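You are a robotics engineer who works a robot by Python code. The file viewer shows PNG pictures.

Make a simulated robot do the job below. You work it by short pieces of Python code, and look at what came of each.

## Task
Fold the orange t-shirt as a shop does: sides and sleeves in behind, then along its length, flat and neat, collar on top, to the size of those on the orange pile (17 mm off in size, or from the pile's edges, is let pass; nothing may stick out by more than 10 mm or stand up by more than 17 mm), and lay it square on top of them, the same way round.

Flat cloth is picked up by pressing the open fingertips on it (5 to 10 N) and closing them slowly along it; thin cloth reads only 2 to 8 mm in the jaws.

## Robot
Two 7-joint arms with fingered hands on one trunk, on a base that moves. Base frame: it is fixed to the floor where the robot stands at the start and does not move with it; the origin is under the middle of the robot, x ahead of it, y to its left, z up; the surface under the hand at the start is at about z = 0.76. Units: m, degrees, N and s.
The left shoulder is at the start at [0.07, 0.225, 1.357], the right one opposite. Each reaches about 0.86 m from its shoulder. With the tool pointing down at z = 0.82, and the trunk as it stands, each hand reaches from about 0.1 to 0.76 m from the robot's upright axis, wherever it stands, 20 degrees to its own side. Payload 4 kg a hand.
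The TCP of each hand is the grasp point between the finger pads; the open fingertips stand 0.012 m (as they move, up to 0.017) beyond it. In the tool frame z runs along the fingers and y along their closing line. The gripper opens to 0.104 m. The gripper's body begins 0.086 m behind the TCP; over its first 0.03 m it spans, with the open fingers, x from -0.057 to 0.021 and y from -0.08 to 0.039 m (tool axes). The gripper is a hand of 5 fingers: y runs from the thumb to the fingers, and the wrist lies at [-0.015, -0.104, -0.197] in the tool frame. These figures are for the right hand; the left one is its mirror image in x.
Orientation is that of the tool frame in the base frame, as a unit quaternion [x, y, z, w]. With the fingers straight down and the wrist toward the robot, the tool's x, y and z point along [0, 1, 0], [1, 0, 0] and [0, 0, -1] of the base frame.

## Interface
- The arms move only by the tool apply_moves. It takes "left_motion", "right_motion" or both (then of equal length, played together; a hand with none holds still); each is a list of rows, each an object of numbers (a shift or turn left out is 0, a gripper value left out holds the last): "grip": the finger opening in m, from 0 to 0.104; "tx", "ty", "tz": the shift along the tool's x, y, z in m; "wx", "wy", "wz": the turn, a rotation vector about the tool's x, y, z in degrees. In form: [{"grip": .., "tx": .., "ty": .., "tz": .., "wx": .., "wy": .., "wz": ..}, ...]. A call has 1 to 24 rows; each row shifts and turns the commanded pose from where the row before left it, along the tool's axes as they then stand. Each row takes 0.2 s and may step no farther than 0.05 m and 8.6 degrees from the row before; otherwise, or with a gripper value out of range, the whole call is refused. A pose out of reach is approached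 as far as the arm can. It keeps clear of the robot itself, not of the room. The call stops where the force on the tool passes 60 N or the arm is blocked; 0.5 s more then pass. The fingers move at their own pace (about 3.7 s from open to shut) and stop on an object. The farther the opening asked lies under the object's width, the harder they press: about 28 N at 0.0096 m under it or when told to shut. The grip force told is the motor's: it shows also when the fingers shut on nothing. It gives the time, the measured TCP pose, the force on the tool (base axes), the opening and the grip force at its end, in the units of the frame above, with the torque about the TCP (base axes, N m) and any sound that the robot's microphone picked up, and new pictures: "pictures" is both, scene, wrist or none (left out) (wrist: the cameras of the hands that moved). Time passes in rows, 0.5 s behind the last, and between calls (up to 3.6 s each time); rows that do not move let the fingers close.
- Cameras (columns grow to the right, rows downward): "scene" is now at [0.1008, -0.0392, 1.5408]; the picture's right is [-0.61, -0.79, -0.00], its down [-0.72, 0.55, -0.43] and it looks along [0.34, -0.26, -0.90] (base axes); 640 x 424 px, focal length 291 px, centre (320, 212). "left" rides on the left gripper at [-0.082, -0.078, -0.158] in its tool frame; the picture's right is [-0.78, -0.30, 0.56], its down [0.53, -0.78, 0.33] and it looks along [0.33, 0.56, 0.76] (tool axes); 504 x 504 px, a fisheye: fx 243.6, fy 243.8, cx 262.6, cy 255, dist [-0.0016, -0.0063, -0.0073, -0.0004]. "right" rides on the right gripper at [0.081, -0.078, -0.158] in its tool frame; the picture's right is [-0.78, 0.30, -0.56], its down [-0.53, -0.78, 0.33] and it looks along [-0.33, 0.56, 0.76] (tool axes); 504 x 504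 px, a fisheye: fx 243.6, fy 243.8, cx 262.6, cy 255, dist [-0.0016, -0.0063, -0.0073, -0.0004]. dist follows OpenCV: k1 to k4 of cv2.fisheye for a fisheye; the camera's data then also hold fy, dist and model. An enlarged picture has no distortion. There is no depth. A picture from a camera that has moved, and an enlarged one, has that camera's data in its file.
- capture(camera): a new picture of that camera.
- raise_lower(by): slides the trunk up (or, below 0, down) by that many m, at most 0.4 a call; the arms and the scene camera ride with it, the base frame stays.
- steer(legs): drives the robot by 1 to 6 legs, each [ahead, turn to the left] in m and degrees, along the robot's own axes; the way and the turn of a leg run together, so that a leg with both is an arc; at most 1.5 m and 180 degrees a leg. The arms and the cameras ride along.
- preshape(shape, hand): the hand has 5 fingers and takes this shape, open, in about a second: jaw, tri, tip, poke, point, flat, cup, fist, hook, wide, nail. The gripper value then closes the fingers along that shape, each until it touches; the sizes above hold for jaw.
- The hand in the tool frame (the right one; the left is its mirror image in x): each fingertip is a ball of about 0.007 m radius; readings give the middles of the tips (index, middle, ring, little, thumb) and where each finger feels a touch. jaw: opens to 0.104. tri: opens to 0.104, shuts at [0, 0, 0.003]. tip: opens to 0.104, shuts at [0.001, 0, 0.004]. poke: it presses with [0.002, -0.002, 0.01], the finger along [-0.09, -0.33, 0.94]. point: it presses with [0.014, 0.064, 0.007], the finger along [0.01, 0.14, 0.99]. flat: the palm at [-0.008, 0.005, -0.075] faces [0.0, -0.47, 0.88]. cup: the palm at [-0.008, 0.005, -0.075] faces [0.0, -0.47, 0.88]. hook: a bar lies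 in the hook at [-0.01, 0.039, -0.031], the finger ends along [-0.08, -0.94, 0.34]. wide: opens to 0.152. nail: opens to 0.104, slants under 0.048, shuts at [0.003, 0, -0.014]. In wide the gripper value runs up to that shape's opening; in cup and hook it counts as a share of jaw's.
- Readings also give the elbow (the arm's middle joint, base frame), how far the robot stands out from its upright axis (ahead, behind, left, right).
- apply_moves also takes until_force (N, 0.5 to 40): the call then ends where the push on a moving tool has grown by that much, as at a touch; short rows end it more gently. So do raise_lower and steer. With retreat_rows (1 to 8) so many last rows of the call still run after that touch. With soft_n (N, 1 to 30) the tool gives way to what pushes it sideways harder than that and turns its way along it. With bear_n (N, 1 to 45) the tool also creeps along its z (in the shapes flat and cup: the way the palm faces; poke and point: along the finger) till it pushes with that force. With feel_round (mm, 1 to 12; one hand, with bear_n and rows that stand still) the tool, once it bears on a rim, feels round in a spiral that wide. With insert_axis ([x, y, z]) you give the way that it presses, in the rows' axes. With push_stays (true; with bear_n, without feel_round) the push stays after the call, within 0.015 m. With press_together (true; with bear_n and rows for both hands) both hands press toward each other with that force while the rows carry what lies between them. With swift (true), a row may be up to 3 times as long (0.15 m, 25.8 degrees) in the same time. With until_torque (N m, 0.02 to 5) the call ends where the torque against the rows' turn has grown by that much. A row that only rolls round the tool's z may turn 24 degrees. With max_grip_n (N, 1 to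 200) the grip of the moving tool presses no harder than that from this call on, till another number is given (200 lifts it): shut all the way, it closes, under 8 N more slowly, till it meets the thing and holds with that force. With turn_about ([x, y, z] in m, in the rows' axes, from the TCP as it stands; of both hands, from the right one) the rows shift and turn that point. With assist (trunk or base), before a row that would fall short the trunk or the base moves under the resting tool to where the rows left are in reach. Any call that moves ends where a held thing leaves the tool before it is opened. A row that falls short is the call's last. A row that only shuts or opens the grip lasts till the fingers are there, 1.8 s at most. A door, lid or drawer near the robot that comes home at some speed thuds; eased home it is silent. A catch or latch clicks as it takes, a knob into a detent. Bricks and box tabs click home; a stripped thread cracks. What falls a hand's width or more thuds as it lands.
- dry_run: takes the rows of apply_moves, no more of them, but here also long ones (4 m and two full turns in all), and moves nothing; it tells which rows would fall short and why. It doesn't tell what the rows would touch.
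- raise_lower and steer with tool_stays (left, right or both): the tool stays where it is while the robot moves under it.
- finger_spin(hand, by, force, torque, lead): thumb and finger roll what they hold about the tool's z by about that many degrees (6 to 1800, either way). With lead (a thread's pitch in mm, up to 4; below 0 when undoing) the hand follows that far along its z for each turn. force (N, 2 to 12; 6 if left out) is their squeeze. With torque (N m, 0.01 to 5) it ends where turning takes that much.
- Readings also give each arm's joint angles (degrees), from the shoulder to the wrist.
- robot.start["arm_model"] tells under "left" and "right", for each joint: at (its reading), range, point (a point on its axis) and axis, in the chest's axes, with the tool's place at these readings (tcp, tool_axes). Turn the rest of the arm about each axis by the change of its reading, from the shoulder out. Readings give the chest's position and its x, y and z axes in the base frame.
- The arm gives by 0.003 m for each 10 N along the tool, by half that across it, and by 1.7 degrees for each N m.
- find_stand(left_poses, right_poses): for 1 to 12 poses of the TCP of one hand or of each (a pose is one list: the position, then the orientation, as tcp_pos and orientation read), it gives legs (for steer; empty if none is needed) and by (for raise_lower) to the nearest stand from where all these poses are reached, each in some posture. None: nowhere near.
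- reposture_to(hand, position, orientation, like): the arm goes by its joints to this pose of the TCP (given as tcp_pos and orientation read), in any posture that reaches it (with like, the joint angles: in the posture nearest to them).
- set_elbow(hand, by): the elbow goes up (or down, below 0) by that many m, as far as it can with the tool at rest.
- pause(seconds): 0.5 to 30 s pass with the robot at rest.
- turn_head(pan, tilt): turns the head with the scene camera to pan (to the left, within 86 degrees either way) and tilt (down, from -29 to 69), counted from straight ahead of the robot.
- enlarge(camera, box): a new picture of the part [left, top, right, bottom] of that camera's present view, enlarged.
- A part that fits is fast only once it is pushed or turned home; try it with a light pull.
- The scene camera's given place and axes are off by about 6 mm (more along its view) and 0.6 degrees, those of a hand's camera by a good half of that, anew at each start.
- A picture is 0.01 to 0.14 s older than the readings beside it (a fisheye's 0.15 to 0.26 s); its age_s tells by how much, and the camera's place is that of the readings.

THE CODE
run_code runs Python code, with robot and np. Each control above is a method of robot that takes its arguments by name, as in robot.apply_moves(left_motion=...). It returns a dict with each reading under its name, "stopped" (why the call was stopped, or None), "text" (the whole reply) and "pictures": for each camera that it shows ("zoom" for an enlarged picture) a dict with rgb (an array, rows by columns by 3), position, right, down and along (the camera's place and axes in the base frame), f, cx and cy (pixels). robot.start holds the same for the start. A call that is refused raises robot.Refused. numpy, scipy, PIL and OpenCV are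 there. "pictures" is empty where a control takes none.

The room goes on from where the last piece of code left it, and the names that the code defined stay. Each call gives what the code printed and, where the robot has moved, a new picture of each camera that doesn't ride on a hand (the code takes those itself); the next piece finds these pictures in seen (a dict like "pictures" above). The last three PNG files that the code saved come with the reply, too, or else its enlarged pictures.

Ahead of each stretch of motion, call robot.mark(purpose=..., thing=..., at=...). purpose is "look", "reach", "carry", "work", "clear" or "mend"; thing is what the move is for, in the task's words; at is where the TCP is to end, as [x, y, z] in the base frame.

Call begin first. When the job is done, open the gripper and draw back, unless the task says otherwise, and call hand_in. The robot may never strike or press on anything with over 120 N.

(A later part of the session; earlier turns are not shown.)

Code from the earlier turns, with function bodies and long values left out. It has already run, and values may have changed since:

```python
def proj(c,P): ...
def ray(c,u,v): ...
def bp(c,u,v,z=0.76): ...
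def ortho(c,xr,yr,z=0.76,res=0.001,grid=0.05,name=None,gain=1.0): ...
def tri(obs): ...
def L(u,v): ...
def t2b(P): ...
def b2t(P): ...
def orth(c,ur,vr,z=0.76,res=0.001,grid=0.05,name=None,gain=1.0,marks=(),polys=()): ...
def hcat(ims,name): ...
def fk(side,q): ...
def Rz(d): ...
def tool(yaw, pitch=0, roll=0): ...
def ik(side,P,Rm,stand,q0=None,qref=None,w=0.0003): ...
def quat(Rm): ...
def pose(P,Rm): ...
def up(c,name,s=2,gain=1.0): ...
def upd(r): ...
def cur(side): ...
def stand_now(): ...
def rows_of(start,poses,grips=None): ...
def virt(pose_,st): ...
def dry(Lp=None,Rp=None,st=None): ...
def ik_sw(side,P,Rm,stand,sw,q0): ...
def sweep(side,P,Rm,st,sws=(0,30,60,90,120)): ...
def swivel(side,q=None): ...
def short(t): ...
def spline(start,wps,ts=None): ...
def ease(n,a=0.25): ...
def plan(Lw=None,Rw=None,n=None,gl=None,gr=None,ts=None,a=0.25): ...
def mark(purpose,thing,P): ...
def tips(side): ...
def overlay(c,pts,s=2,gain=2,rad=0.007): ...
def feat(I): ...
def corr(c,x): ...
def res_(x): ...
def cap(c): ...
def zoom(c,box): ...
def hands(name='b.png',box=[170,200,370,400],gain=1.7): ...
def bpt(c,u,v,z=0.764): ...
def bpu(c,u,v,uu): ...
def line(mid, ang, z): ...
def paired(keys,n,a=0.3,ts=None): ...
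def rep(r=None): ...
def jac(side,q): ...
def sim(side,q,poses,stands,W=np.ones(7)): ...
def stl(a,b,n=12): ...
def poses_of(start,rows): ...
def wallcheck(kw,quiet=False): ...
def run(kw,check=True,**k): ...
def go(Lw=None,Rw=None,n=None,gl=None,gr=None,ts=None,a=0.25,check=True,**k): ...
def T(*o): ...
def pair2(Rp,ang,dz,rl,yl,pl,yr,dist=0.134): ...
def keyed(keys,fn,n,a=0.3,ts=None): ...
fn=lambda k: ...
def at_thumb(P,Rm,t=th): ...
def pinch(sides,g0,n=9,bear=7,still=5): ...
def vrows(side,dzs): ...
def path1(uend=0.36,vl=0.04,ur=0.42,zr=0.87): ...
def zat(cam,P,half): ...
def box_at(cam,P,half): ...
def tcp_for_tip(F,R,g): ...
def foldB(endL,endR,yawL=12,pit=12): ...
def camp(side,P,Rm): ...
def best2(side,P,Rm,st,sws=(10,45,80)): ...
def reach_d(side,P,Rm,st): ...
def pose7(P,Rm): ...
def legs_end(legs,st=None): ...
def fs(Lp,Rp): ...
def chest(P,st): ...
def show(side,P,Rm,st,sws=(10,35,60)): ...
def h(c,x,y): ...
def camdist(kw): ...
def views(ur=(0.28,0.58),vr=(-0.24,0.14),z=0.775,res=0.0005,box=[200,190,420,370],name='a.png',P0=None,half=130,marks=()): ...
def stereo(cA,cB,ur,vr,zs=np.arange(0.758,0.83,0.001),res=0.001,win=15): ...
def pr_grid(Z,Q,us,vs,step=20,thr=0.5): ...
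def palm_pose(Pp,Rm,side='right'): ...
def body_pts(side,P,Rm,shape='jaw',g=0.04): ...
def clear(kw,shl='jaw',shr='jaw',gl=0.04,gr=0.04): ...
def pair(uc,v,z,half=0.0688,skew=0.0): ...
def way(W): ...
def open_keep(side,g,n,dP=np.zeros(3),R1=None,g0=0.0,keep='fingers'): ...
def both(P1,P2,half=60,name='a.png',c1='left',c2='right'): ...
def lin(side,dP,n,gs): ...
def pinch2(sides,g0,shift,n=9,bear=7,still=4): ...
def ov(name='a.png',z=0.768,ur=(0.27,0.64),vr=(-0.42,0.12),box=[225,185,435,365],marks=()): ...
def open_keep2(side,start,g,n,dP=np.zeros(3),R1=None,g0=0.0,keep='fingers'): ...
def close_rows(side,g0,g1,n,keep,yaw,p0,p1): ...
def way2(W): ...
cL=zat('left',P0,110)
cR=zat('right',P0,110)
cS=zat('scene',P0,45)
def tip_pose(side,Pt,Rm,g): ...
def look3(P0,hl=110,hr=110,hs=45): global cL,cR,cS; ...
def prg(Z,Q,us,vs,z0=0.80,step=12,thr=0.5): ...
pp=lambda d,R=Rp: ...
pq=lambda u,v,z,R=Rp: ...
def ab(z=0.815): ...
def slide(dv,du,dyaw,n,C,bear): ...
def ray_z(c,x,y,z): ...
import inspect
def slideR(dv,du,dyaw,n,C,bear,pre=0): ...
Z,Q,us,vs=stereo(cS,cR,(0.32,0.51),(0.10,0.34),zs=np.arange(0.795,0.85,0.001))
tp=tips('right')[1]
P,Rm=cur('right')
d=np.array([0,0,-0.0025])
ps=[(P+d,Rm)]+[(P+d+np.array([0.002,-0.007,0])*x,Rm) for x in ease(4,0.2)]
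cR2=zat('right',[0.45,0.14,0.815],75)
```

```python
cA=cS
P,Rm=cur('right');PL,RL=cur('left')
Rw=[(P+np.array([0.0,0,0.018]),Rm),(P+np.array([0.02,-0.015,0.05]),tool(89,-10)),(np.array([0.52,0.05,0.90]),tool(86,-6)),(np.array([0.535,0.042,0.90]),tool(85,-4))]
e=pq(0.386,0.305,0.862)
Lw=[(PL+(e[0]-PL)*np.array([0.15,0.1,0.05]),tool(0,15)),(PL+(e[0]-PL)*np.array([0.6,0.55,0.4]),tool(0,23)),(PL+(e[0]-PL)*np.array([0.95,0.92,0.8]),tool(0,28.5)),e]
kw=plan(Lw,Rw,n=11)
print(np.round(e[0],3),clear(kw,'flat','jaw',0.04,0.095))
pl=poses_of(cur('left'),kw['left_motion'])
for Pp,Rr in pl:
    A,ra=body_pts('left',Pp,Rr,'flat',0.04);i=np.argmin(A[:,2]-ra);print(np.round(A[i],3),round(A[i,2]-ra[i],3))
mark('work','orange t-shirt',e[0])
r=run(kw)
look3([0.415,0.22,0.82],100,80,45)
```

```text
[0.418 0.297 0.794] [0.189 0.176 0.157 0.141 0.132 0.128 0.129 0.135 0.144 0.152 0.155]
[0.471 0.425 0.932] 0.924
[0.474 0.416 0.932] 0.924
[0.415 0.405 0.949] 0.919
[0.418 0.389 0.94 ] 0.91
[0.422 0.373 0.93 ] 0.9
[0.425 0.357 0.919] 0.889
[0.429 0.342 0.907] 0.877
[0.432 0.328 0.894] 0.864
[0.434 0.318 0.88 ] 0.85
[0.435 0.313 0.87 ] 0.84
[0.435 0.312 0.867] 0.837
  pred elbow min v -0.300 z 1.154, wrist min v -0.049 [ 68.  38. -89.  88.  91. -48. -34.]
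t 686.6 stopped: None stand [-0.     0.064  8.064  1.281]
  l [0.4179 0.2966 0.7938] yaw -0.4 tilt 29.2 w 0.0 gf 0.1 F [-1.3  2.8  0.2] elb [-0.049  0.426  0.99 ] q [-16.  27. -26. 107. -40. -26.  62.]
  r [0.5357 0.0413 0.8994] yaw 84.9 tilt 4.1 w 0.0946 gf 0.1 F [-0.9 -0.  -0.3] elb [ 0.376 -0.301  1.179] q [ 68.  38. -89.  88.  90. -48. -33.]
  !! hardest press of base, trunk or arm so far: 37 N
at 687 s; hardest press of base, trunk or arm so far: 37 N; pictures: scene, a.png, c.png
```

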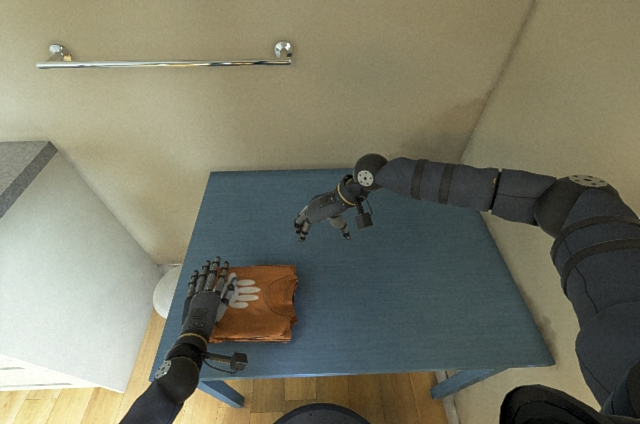

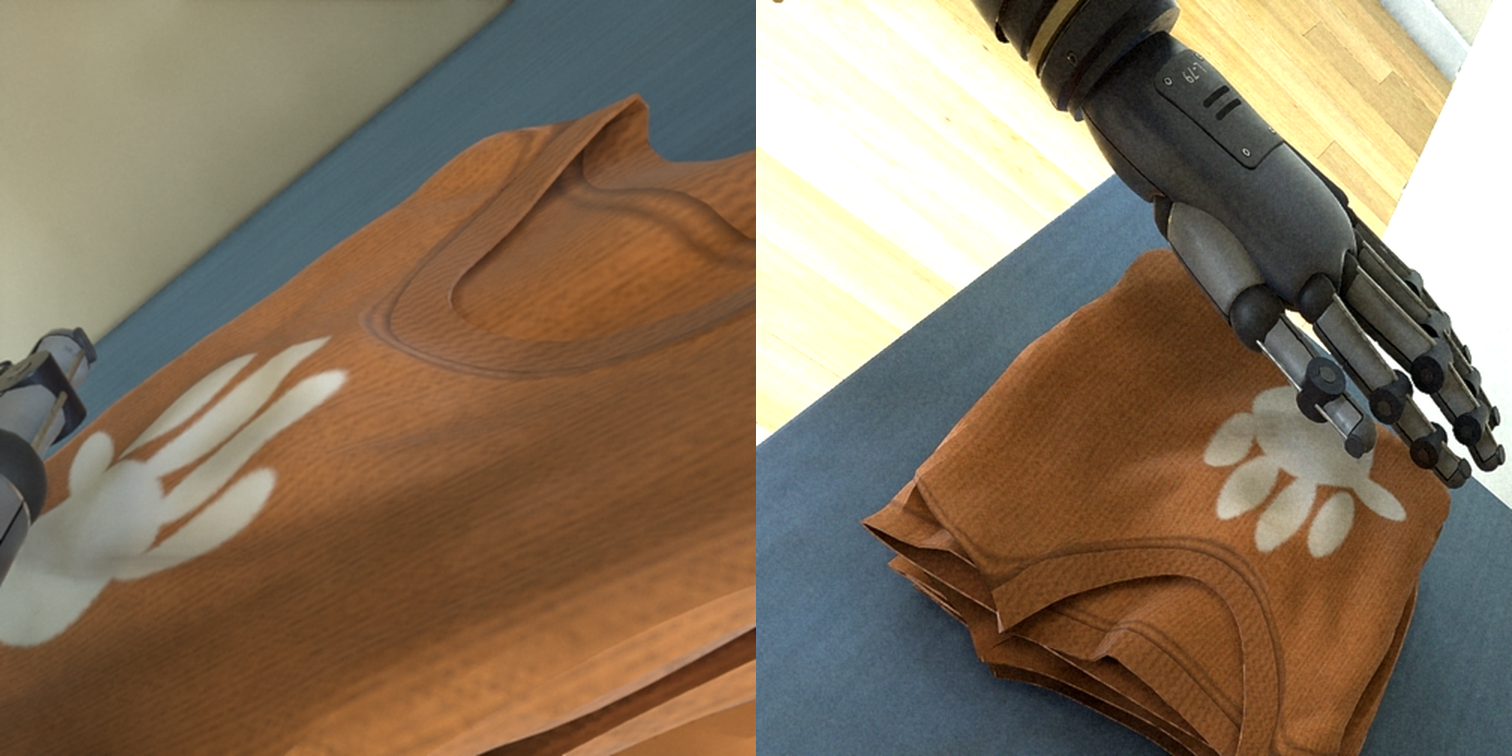

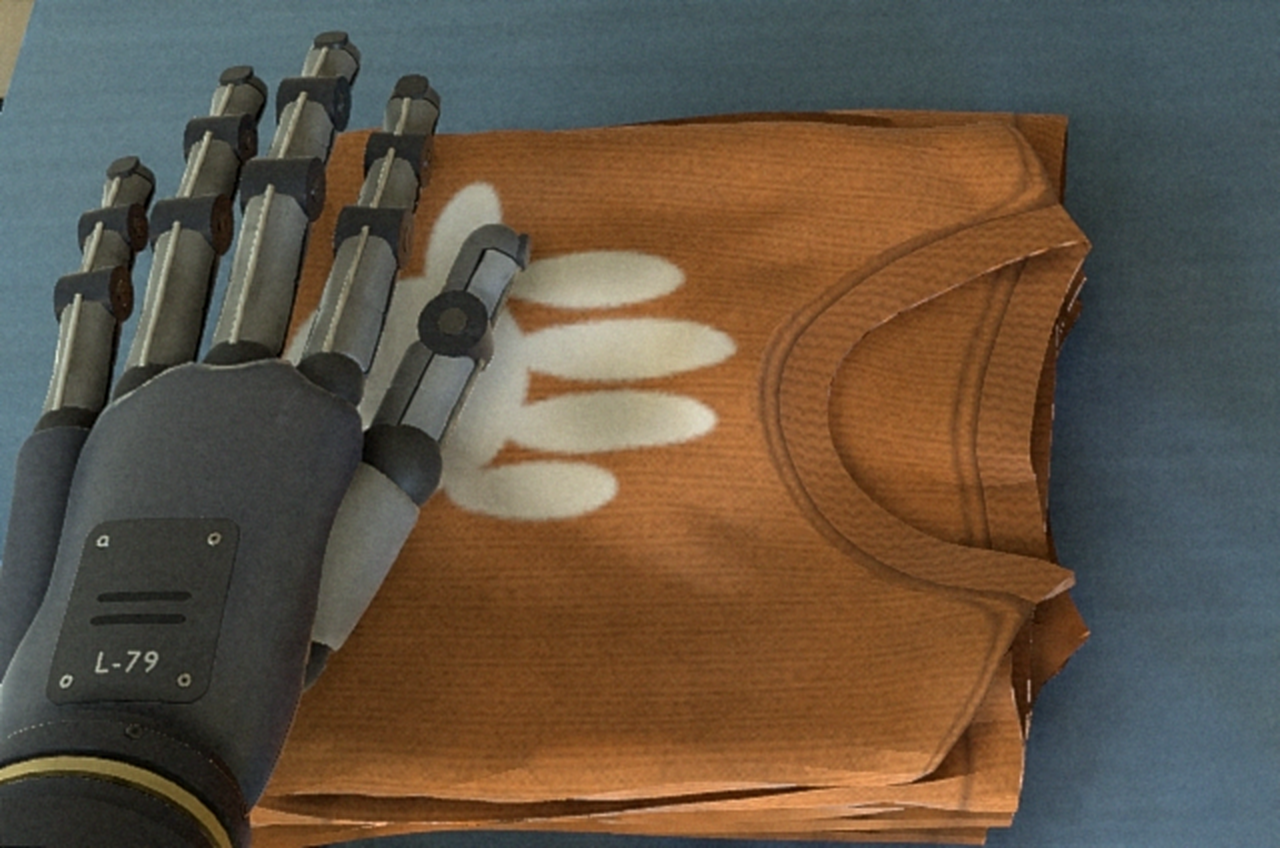

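```python
Z,Q,us,vs=stereo(cS,cR,(0.32,0.51),(0.10,0.28),zs=np.arange(0.795,0.85,0.001));prg(Z,Q,us,vs,step=10,thr=0.6)
cA=cS
P,Rm=cur('left');e=pq(0.386,0.300,0.824)
ps=[(P+(e[0]-P)*x,Rm) for x in ease(5,0.25)]
mark('work','orange t-shirt',e[0])
r=run({'left_motion':rows_of((P,Rm),ps)})
r=robot.apply_moves(left_motion=[{}]*8,bear_n=15,push_stays=True);rep(r)
print(np.round(tips('left'),3))
look3([0.415,0.22,0.82],100,80,45)
```

```text
u\v 0.275 0.265 0.255 0.245 0.235 0.225 0.215 0.205 0.195 0.185 0.175 0.165 0.155 0.145 0.135 0.125 0.115 0.105
 0.505    13     .    -1    -2    17    15    15    17    18    20    19    15     .     .     .     .     .     .
 0.495     .     .    25     .     .    16    16    17    19    20    19    17     .     .     .    24     .     .
 0.485     .    29    30     .     .     .    16    21    17    20    20     .     .     .     .    25     .     .
 0.475    32    30    29    24    26    27    24    16    16    20    -2     8    12    15     .     .    22    22
 0.465    18     .     .    24    27    28    28     .    17    19    -4     8    10    14     .     .    22    22
 0.455     .     .     .    25    26    28    29    30    20     .     .     9     9    12    14     .     .     .
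 0.445     .     .    29    25    25    26    28    29    29     .    28     1     9     .    16    14     .     .
 0.435     .     .     .    23    24    25    28    29    29    26    24    22     .    19    19    14     .     .
 0.425     .     .    25    23    23    25    26    28     .     .    20    20     .    20    20    16     .     .
 0.415     .     .    21    21    23    25    27    28    28     .    17    14    11    20    20    18     .     .
 0.405     .    -5    -5    21    24    25    25    25     .    -3    14    12    11    10     .     .     .     .
 0.395     .    23    21    20    46    47    48    22    20    -5    -5    11    10    11     .     .     .     .
 0.385     .     .    21    20    20     0    21    21    19    16    14    14    30    12    14    15     .     .
 0.375     .     .     .     .     .    21    20    20    19     .    14    15    16    -4    14    15    15     .
 0.365     .     .     .     .     .     .     .    20    20     .     .     .    16     .     .     .     .     .
 0.355     .     .     .     .     .     .     .     .     .     .     .     .     .     .     .    19     .     .
 0.345    28     .     .     .    26    27    27    25    24    22    21    21    22     .    18    17     .     .
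 0.335     .    23     .    23    23     .     .     .    21    21     .     .     .    11    13    16    17     .
 0.325     .     .     .    21    21    22    21    21    21     .     .     9     9    10     .     .     .     .
t 688.1 stopped: None stand [-0.001  0.064  8.064  1.281]
  l [0.4185 0.2923 0.7571] yaw -0.2 tilt 29.3 w 0.0 gf 0.0 F [0.6 3.2 2.9] elb [-0.051  0.391  0.977] q [-17.  20. -23.  99. -47. -18.  64.]
  r [0.5354 0.0412 0.8996] yaw 84.9 tilt 4.2 w 0.0946 gf 0.1 F [-0.9 -0.  -0.3] elb [ 0.376 -0.301  1.179] q [ 68.  38. -89.  88.  90. -48. -33.]
  !! hardest press of base, trunk or arm so far: 37 N
t 690.2 stopped: None stand [-0.002  0.063  8.064  1.282]
  l [0.4185 0.2908 0.7507] yaw -0.0 tilt 29.2 w 0.0 gf 0.0 F [-0.9  3.6 15.4] elb [-0.05   0.385  0.975] q [-17.  19. -22.  97. -48. -16.  65.]
  r [0.5344 0.0408 0.9001] yaw 84.9 tilt 4.1 w 0.0946 gf 0.1 F [-0.9 -0.  -0.3] elb [ 0.376 -0.301  1.179] q [ 68.  38. -89.  88.  90. -48. -33.]
  !! hardest press of base, trunk or arm so far: 37 N
[[0.491 0.279 0.82 ]
 [0.501 0.302 0.819]
 [0.492 0.323 0.82 ]
 [0.468 0.346 0.819]
 [0.445 0.252 0.82 ]]
at 690 s; hardest press of base, trunk or arm so far: 37 N; pictures: scene, a.png, c.png
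```

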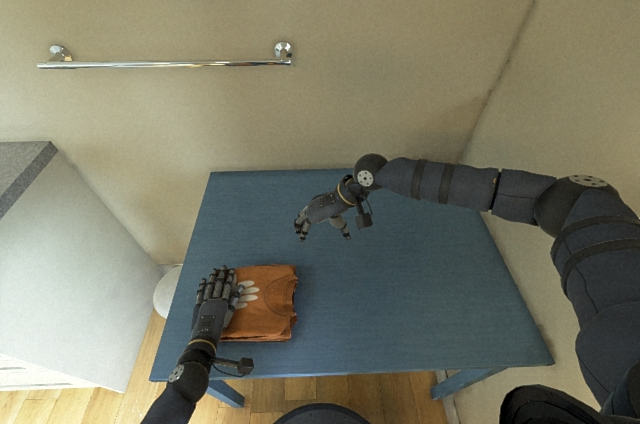

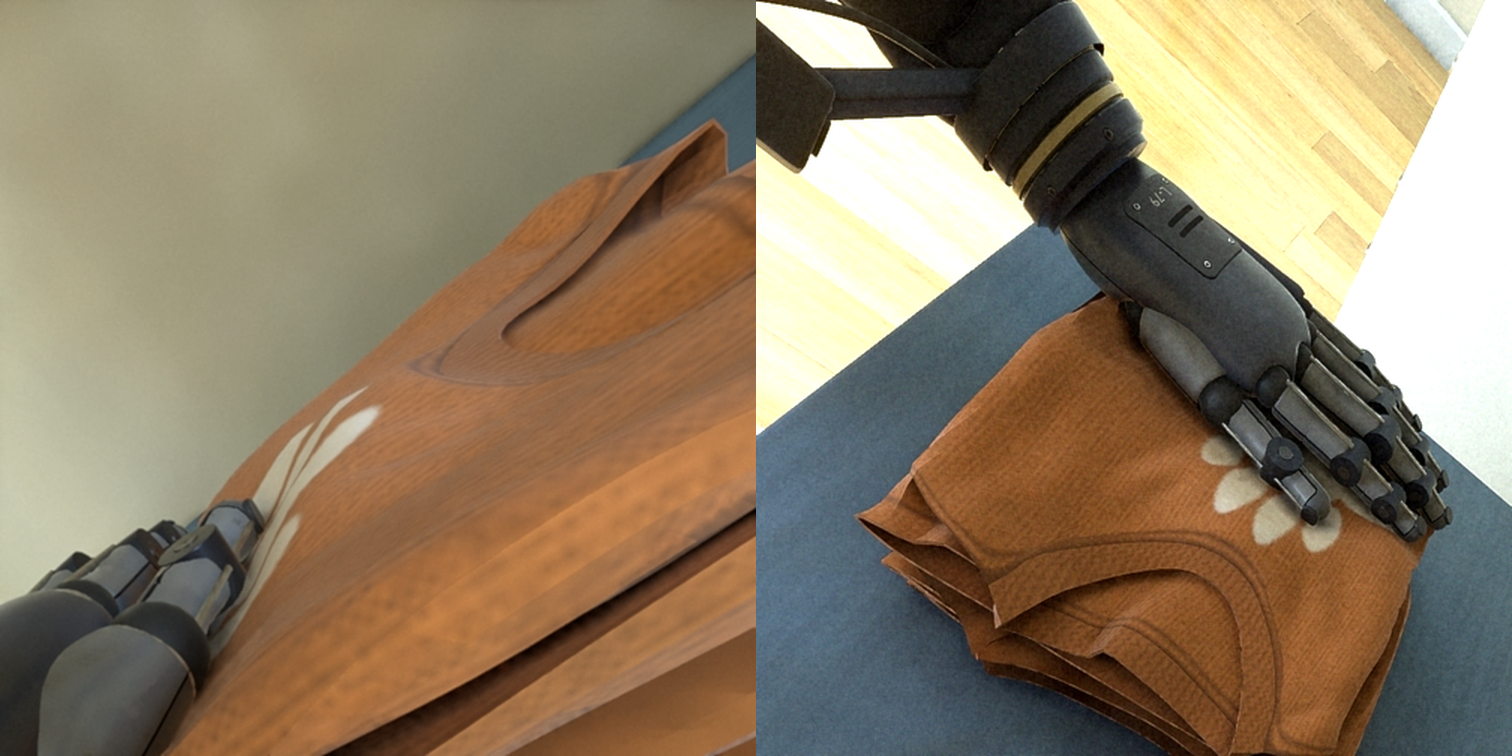

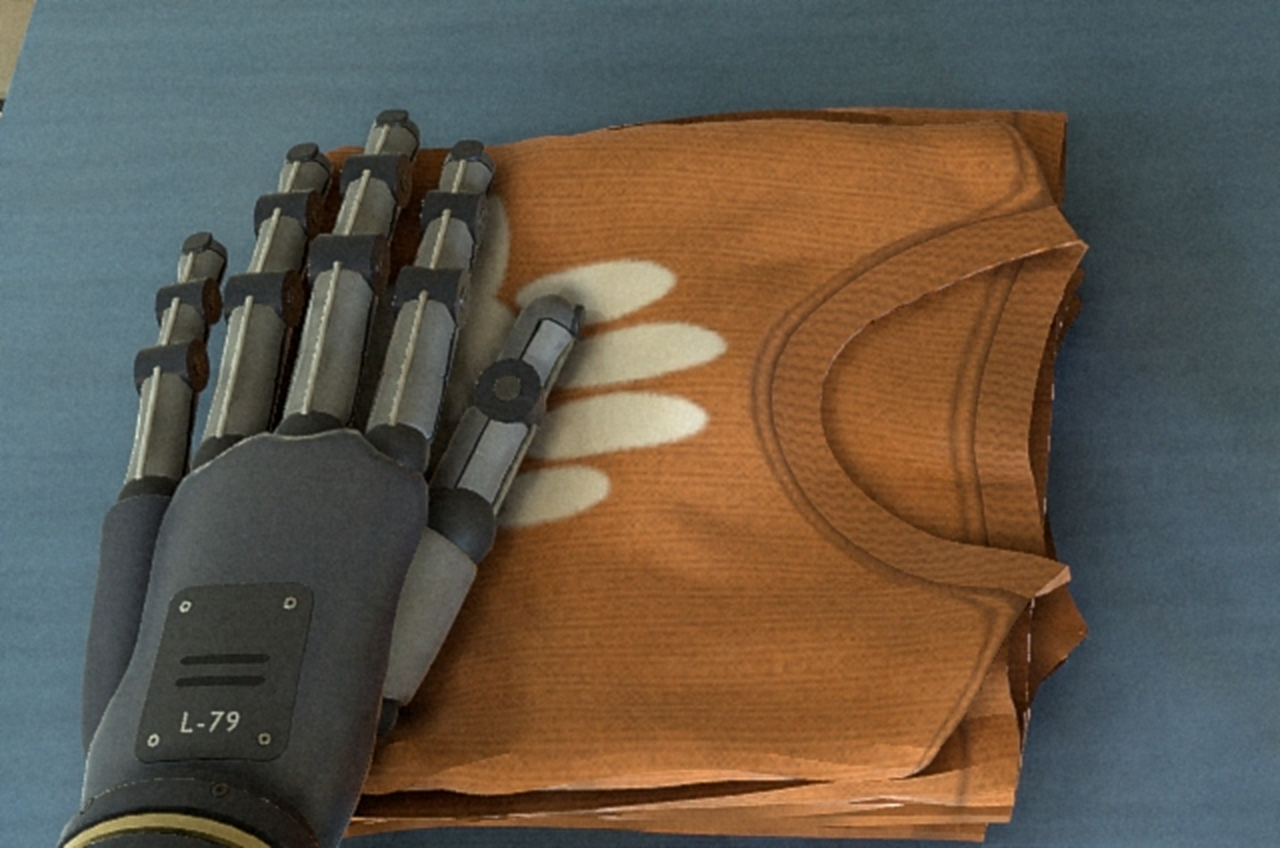

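```python
P,Rm=cur('left');e=pq(0.386,0.150,0.872)
W=[(P+np.array([0,0,0.02]),Rm),(P+np.array([0,-0.015,0.048]),Rm),(e[0]+np.array([0,0.05,0.006]),Rm),(e[0],Rm)]
kw=plan(W,None,n=10)
print(clear(kw,'flat','jaw',0.04,0.095))
mark('work','orange t-shirt',e[0])
r=run(kw)
look3([0.415,0.24,0.82],100,80,45);ab(0.815)
Z,Q,us,vs=stereo(cS,cR,(0.28,0.55),(0.22,0.40),zs=np.arange(0.745,0.85,0.001));prg(Z,Q,us,vs,step=10,thr=0.5)
```

```text
[0.169 0.163 0.143 0.128 0.111 0.09  0.073 0.054 0.043 0.041]
t 692.6 stopped: None stand [-0.001  0.064  8.064  1.282]
  l [0.4191 0.1422 0.7957] yaw -0.1 tilt 29.2 w 0.0 gf 0.0 F [0.  3.1 0.2] elb [-0.018  0.339  0.958] q [-11.  11. -43. 102. -56. -40.  66.]
  r [0.5355 0.0412 0.8998] yaw 84.9 tilt 4.2 w 0.0946 gf 0.2 F [-0.5 -0.5 -0.1] elb [ 0.376 -0.301  1.179] q [ 68.  38. -89.  88.  90. -48. -33.]
  !! hardest press of base, trunk or arm so far: 37 N
   u\v 0.395 0.385 0.375 0.365 0.355 0.345 0.335 0.325 0.315 0.305 0.295 0.285 0.275 0.265 0.255 0.245 0.235 0.225
 0.545    49    24     .     .     .   -20     .     .     .     .   -17     .     .     .     .     .    12     .
 0.535     .   -12     .     .     .     .     .     .     .     .     .     .     .     .     .     .     .     .
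 0.525     .     .     .     .     .     .     .     .     .   -48     .     .     .     .     .     .     .     .
 0.515    49     .     .     .     .     .     .     .     .   -49     .     .     .     .    15     .     .     .
 0.505     .     .     .     .     .     .     .     .     .     .     .     .     .    16    16    20     .     .
 0.495     .     .     .     .     .     .     .     .     .     .     .   -36     .     .     .     .     .     .
 0.485     .     .     .     .     .   -20     .     .    25     .     .    30    30    29     .     .     .     .
 0.475     .     .     .     .     .   -18   -18     .    26     .    29    30    30    29    30     .     .     .
 0.465     .   -49     .     .     .   -19     .     .    10    19    26    29    29    29     .     .     .     .
 0.455     .     .     .     .     .     .     .     .    48    33    23    27    28    28     .     .     .     .
 0.445     .     .     .     .     .     .    17     .    31    32    22    25    27     .     .     .     .   -47
 0.435     .     .     .     .     .     .    18    18    29    30    31     .     .     .     .     .     .     .
 0.425     .     .     .     .     .     .    17     .    28    27    28     .     .     .     .     .   -55   -55
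 0.415     .     .     .     .     .     .     .     .    26    25    22    23     .     .    37     .     .   -53
 0.405     .     .     .     .    31     .     .    22    24    23    21    19     .     .     .     .     .   -53
 0.395    36    37     .     .     .     .   -41    22    23    21    20    19     .     .     .     .     .     .
 0.385    13    39   -41     .     .     .     .    23    43     .    20    20     .     .     .     .     .     .
 0.375    13     .     .   -55   -55     .     .    24    43     .     .     .     .     .     .     .     .     .
 0.365     .     .     .     .     .     .     .    43    43    31     .     .     .     .     .     .     .    26
 0.355     .     .     .     .     .     .     .    23     .    28     .     .     .     .     .     .     .     .
 0.345     .     .     .     .     .     .     .    23     .     .     .     .     .     .     .     .     .     .
 0.335    13    13     .     .     .     .     .     .     .     .     .     .     .     .    11    10     9    10
 0.325     .     .   -27     .     .     .     8    10    10     .     .     .    -4    -4    -4    -6    -5    42
 0.315     .     .     .     .     .     .     .     .     .     .     .     .    -5    -4    -5    48    29    29
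 0.305     .     .     .     .     .     .     .     .     .     .     .     .     .     .     .     .     .    38
 0.295     .     .     .     .     .     .     .     .     .     .     .     .     .     .     .     .     .     .
 0.285     .     .     .     .     .     .     .     .     .     .     .     .     .     .     .     .     .     .
at 693 s; hardest press of base, trunk or arm so far: 37 N; pictures: scene, a.png, c.png, b.png
```

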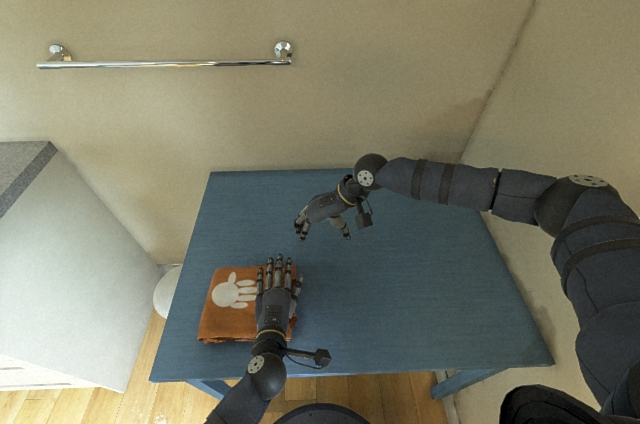

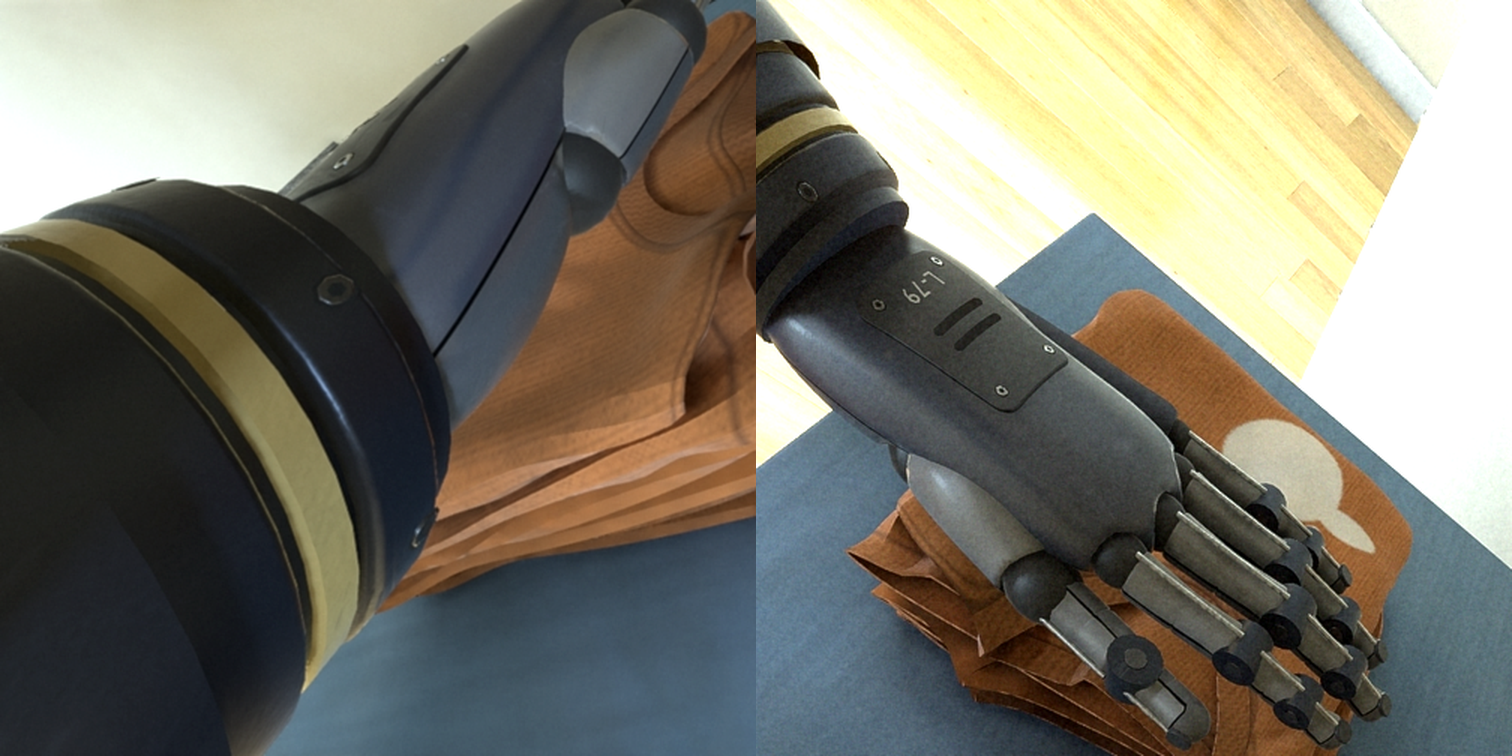

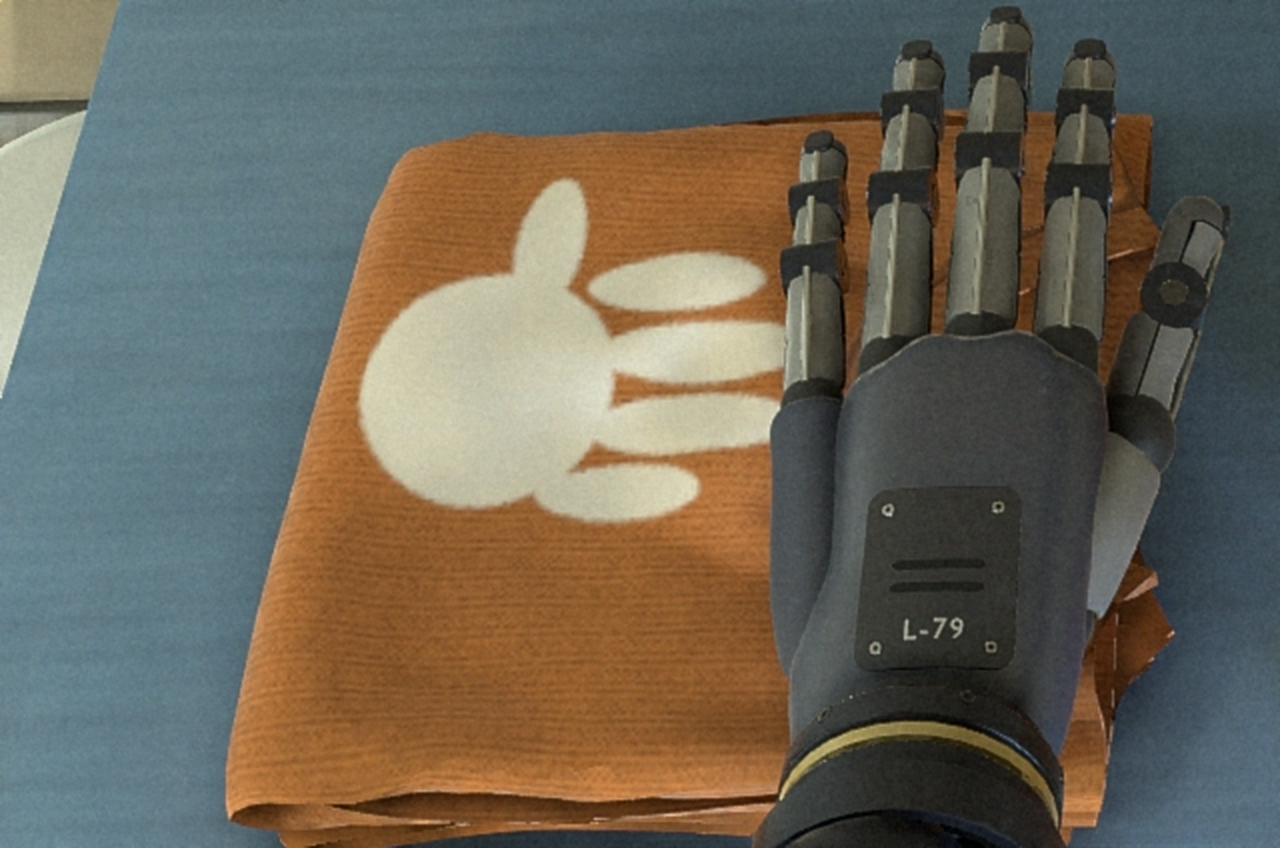

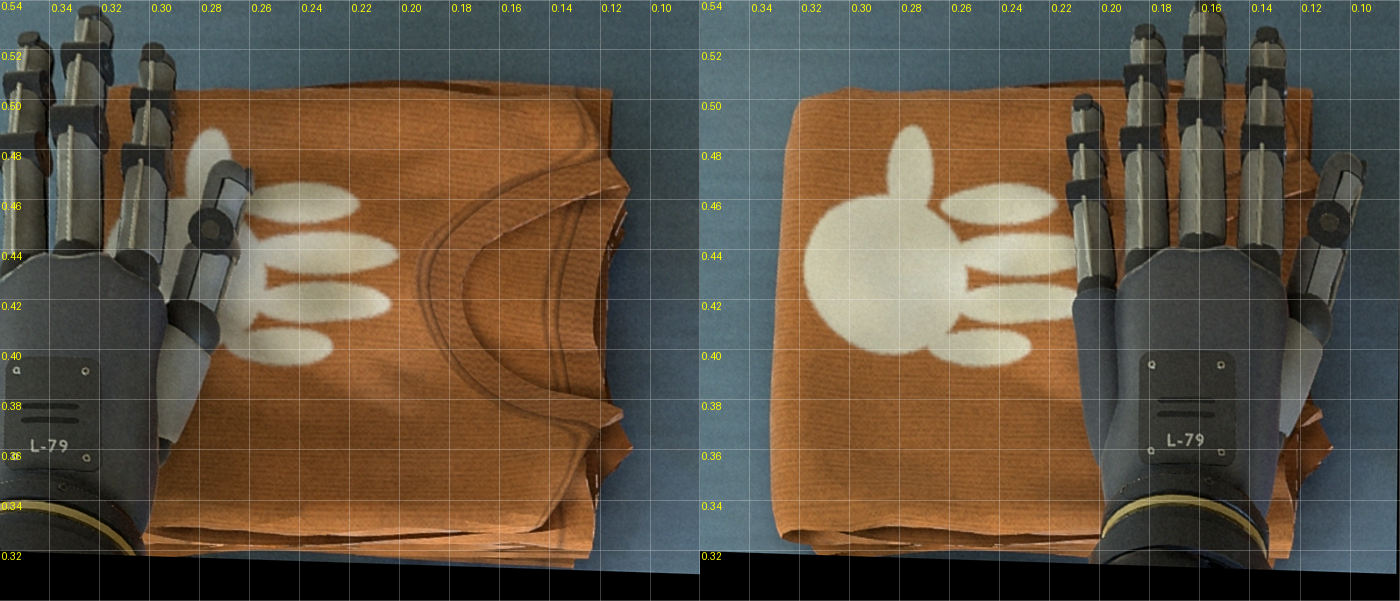

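```python
P,Rm=cur('left');e=pq(0.386,0.152,0.823)
ps=[(P+(e[0]-P)*x,Rm) for x in ease(5,0.25)]
mark('work','orange t-shirt',e[0])
r=run({'left_motion':rows_of((P,Rm),ps)})
r=robot.apply_moves(left_motion=[{}]*7,bear_n=15,push_stays=True);rep(r)
print(np.round(tips('left'),3))
look3([0.415,0.22,0.82],100,80,45)
```

```text
t 694.0 stopped: None stand [-0.001  0.064  8.064  1.282]
  l [0.4189 0.1439 0.7554] yaw -0.2 tilt 29.2 w 0.0 gf 0.0 F [-1.4  1.7  1.2] elb [-0.005  0.344  0.958] q [ -9.  12. -45.  93. -64. -38.  78.]
  r [0.5355 0.0411 0.8995] yaw 84.9 tilt 4.2 w 0.0946 gf 0.0 F [-0.5 -0.5 -0.1] elb [ 0.376 -0.301  1.179] q [ 68.  38. -89.  88.  90. -48. -33.]
  !! hardest press of base, trunk or arm so far: 37 N
t 695.9 stopped: None stand [-0.002  0.063  8.064  1.282]
  l [0.4198 0.1435 0.7475] yaw -0.4 tilt 29.6 w 0.096 gf 0.1 F [-2.7  3.6 15.7] elb [-0.004  0.34   0.957] q [ -8.  11. -45.  91. -66. -37.  80.]
  r [0.5344 0.0412 0.9   ] yaw 84.9 tilt 4.2 w 0.0946 gf 0.0 F [-0.7 -0.6 -0.9] elb [ 0.376 -0.3    1.179] q [ 68.  38. -89.  88.  90. -48. -33.]
  !! hardest press of base, trunk or arm so far: 37 N
[[0.491 0.131 0.815]
 [0.503 0.154 0.816]
 [0.493 0.176 0.818]
 [0.468 0.198 0.815]
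 [0.446 0.104 0.816]]
at 696 s; hardest press of base, trunk or arm so far: 37 N; pictures: scene, a.png, c.png
```

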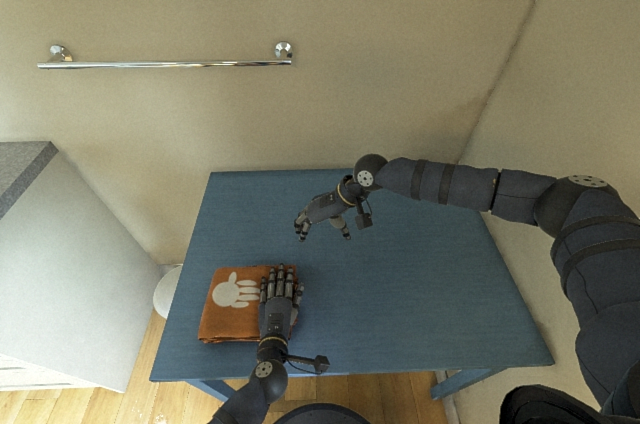

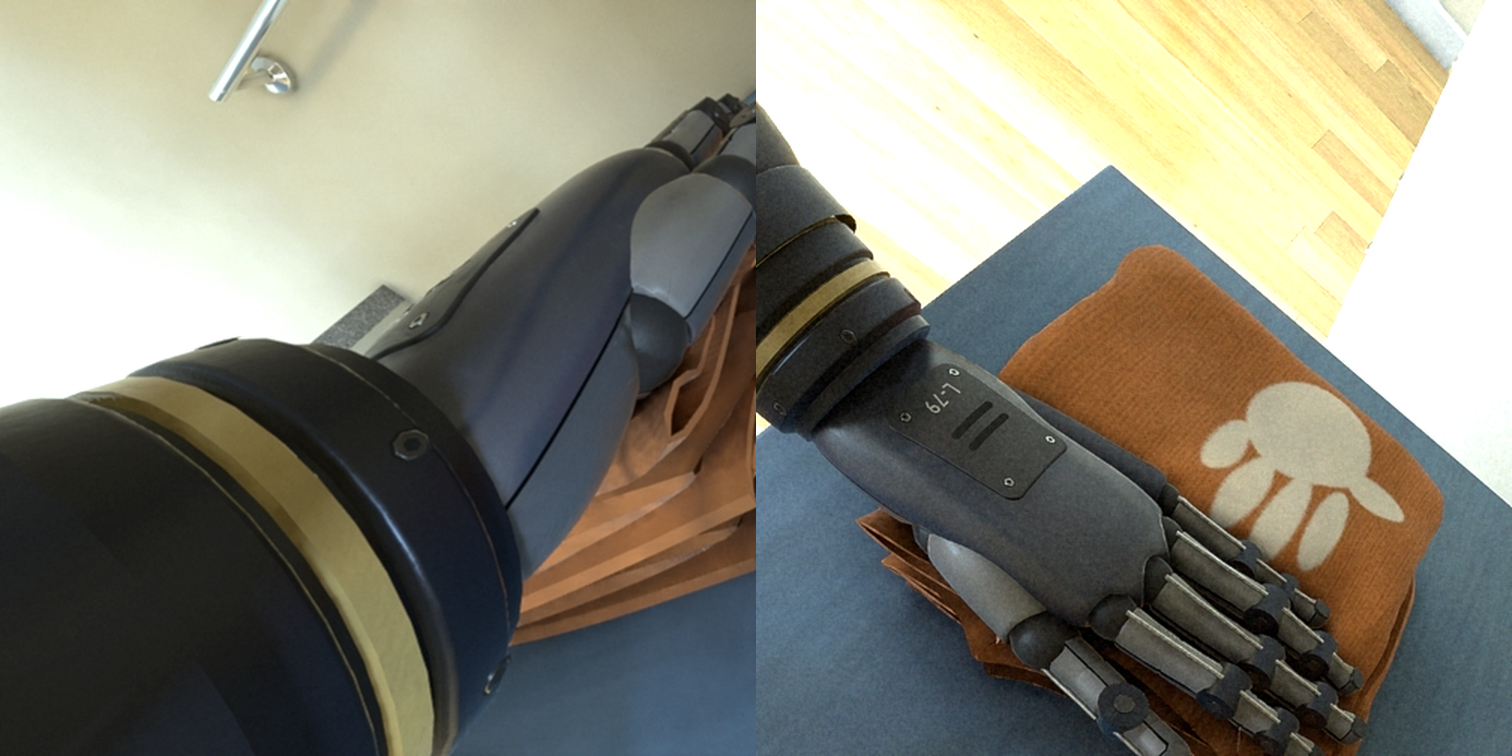

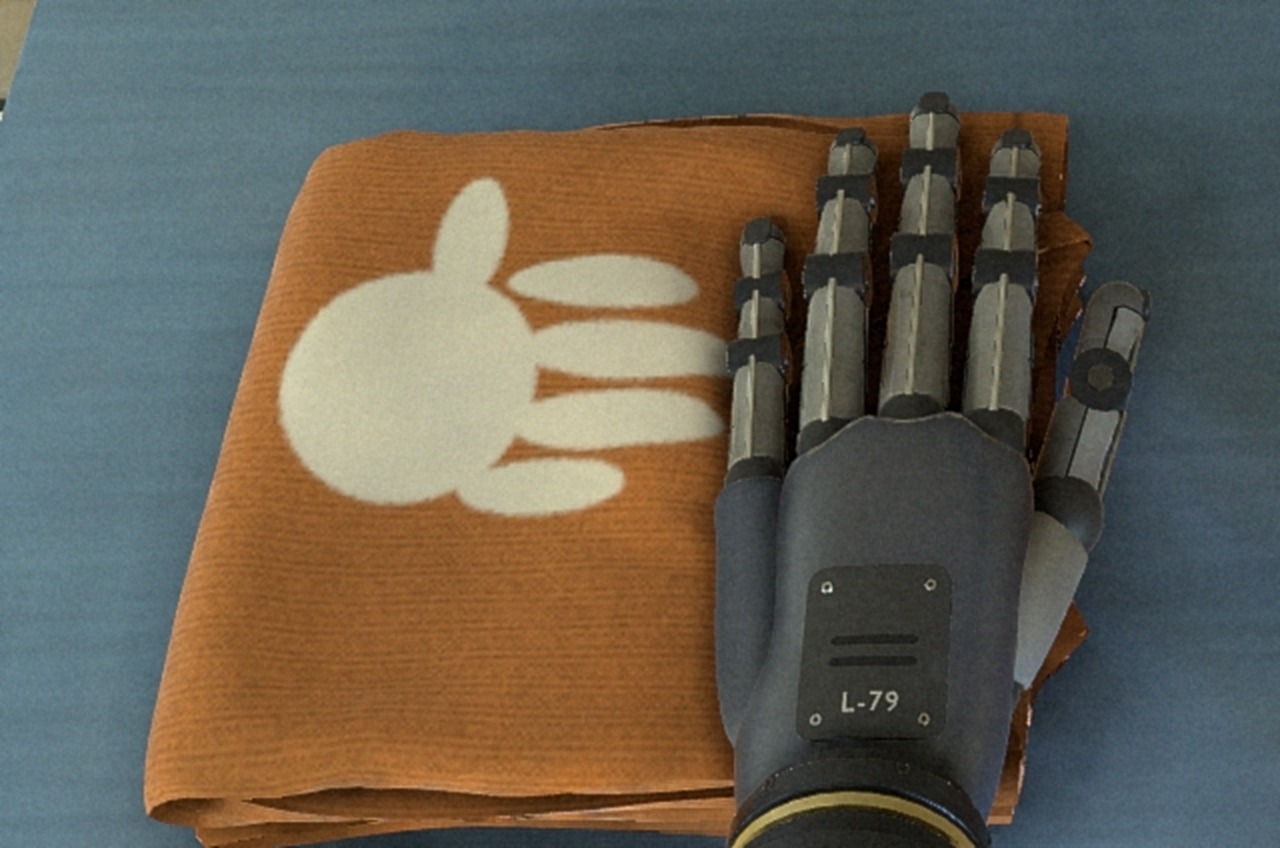

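```python
P,Rm=cur('left')
e=(np.array([0.33,0.44,0.93]),tool(-10,12))
W=[(P+np.array([0,0,0.02]),Rm),(P+np.array([-0.003,0.02,0.052]),Rm),(np.array([0.39,0.26,0.855]),tool(-3,23)),(np.array([0.345,0.39,0.915]),tool(-8,14)),e]
kw=plan(W,None,n=14)
print(clear(kw,'flat','jaw',0.04,0.095))
pl=poses_of(cur('left'),kw['left_motion'])
for Pp,Rr in pl:
    A,ra=body_pts('left',Pp,Rr,'flat',0.04);i=np.argmin(A[:,2]-ra);print(np.round(A[i],3),round(A[i,2]-ra[i],3))
mark('clear','orange t-shirt',e[0])
r=run(kw)
look3([0.415,0.22,0.82],100,95,45);ab(0.815)
```

```text
[0.074 0.062 0.055 0.068 0.082 0.107 0.134 0.162 0.192 0.223 0.254 0.277 0.291 0.296]
[0.436 0.158 0.825] 0.795
[0.436 0.158 0.84 ] 0.81
[0.435 0.17  0.863] 0.833
[0.43  0.195 0.886] 0.856
[0.425 0.225 0.903] 0.873
[0.419 0.257 0.917] 0.887
[0.412 0.287 0.932] 0.902
[0.405 0.317 0.946] 0.916
[0.397 0.347 0.96 ] 0.93
[0.451 0.365 0.949] 0.941
[0.441 0.394 0.958] 0.95
[0.435 0.416 0.963] 0.955
[0.431 0.429 0.967] 0.959
[0.43  0.434 0.967] 0.959
t 699.2 stopped: None stand [-0.001  0.064  8.053  1.283]
  l [0.3292 0.4412 0.9228] yaw -9.6 tilt 11.8 w 0.096 gf 0.1 F [-0.8  1.8  1.6] elb [0.026 0.625 1.314] q [-25.  99. -26. 130. -24. -26. 106.]
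  r [0.5353 0.0414 0.8997] yaw 84.9 tilt 4.2 w 0.0946 gf 0.1 F [-0.5 -0.8  0.1] elb [ 0.376 -0.3    1.18 ] q [ 68.  38. -89.  88.  90. -48. -33.]
  !! hardest press of base, trunk or arm so far: 37 N
at 699 s; hardest press of base, trunk or arm so far: 37 N; pictures: scene, a.png, c.png, b.png
```

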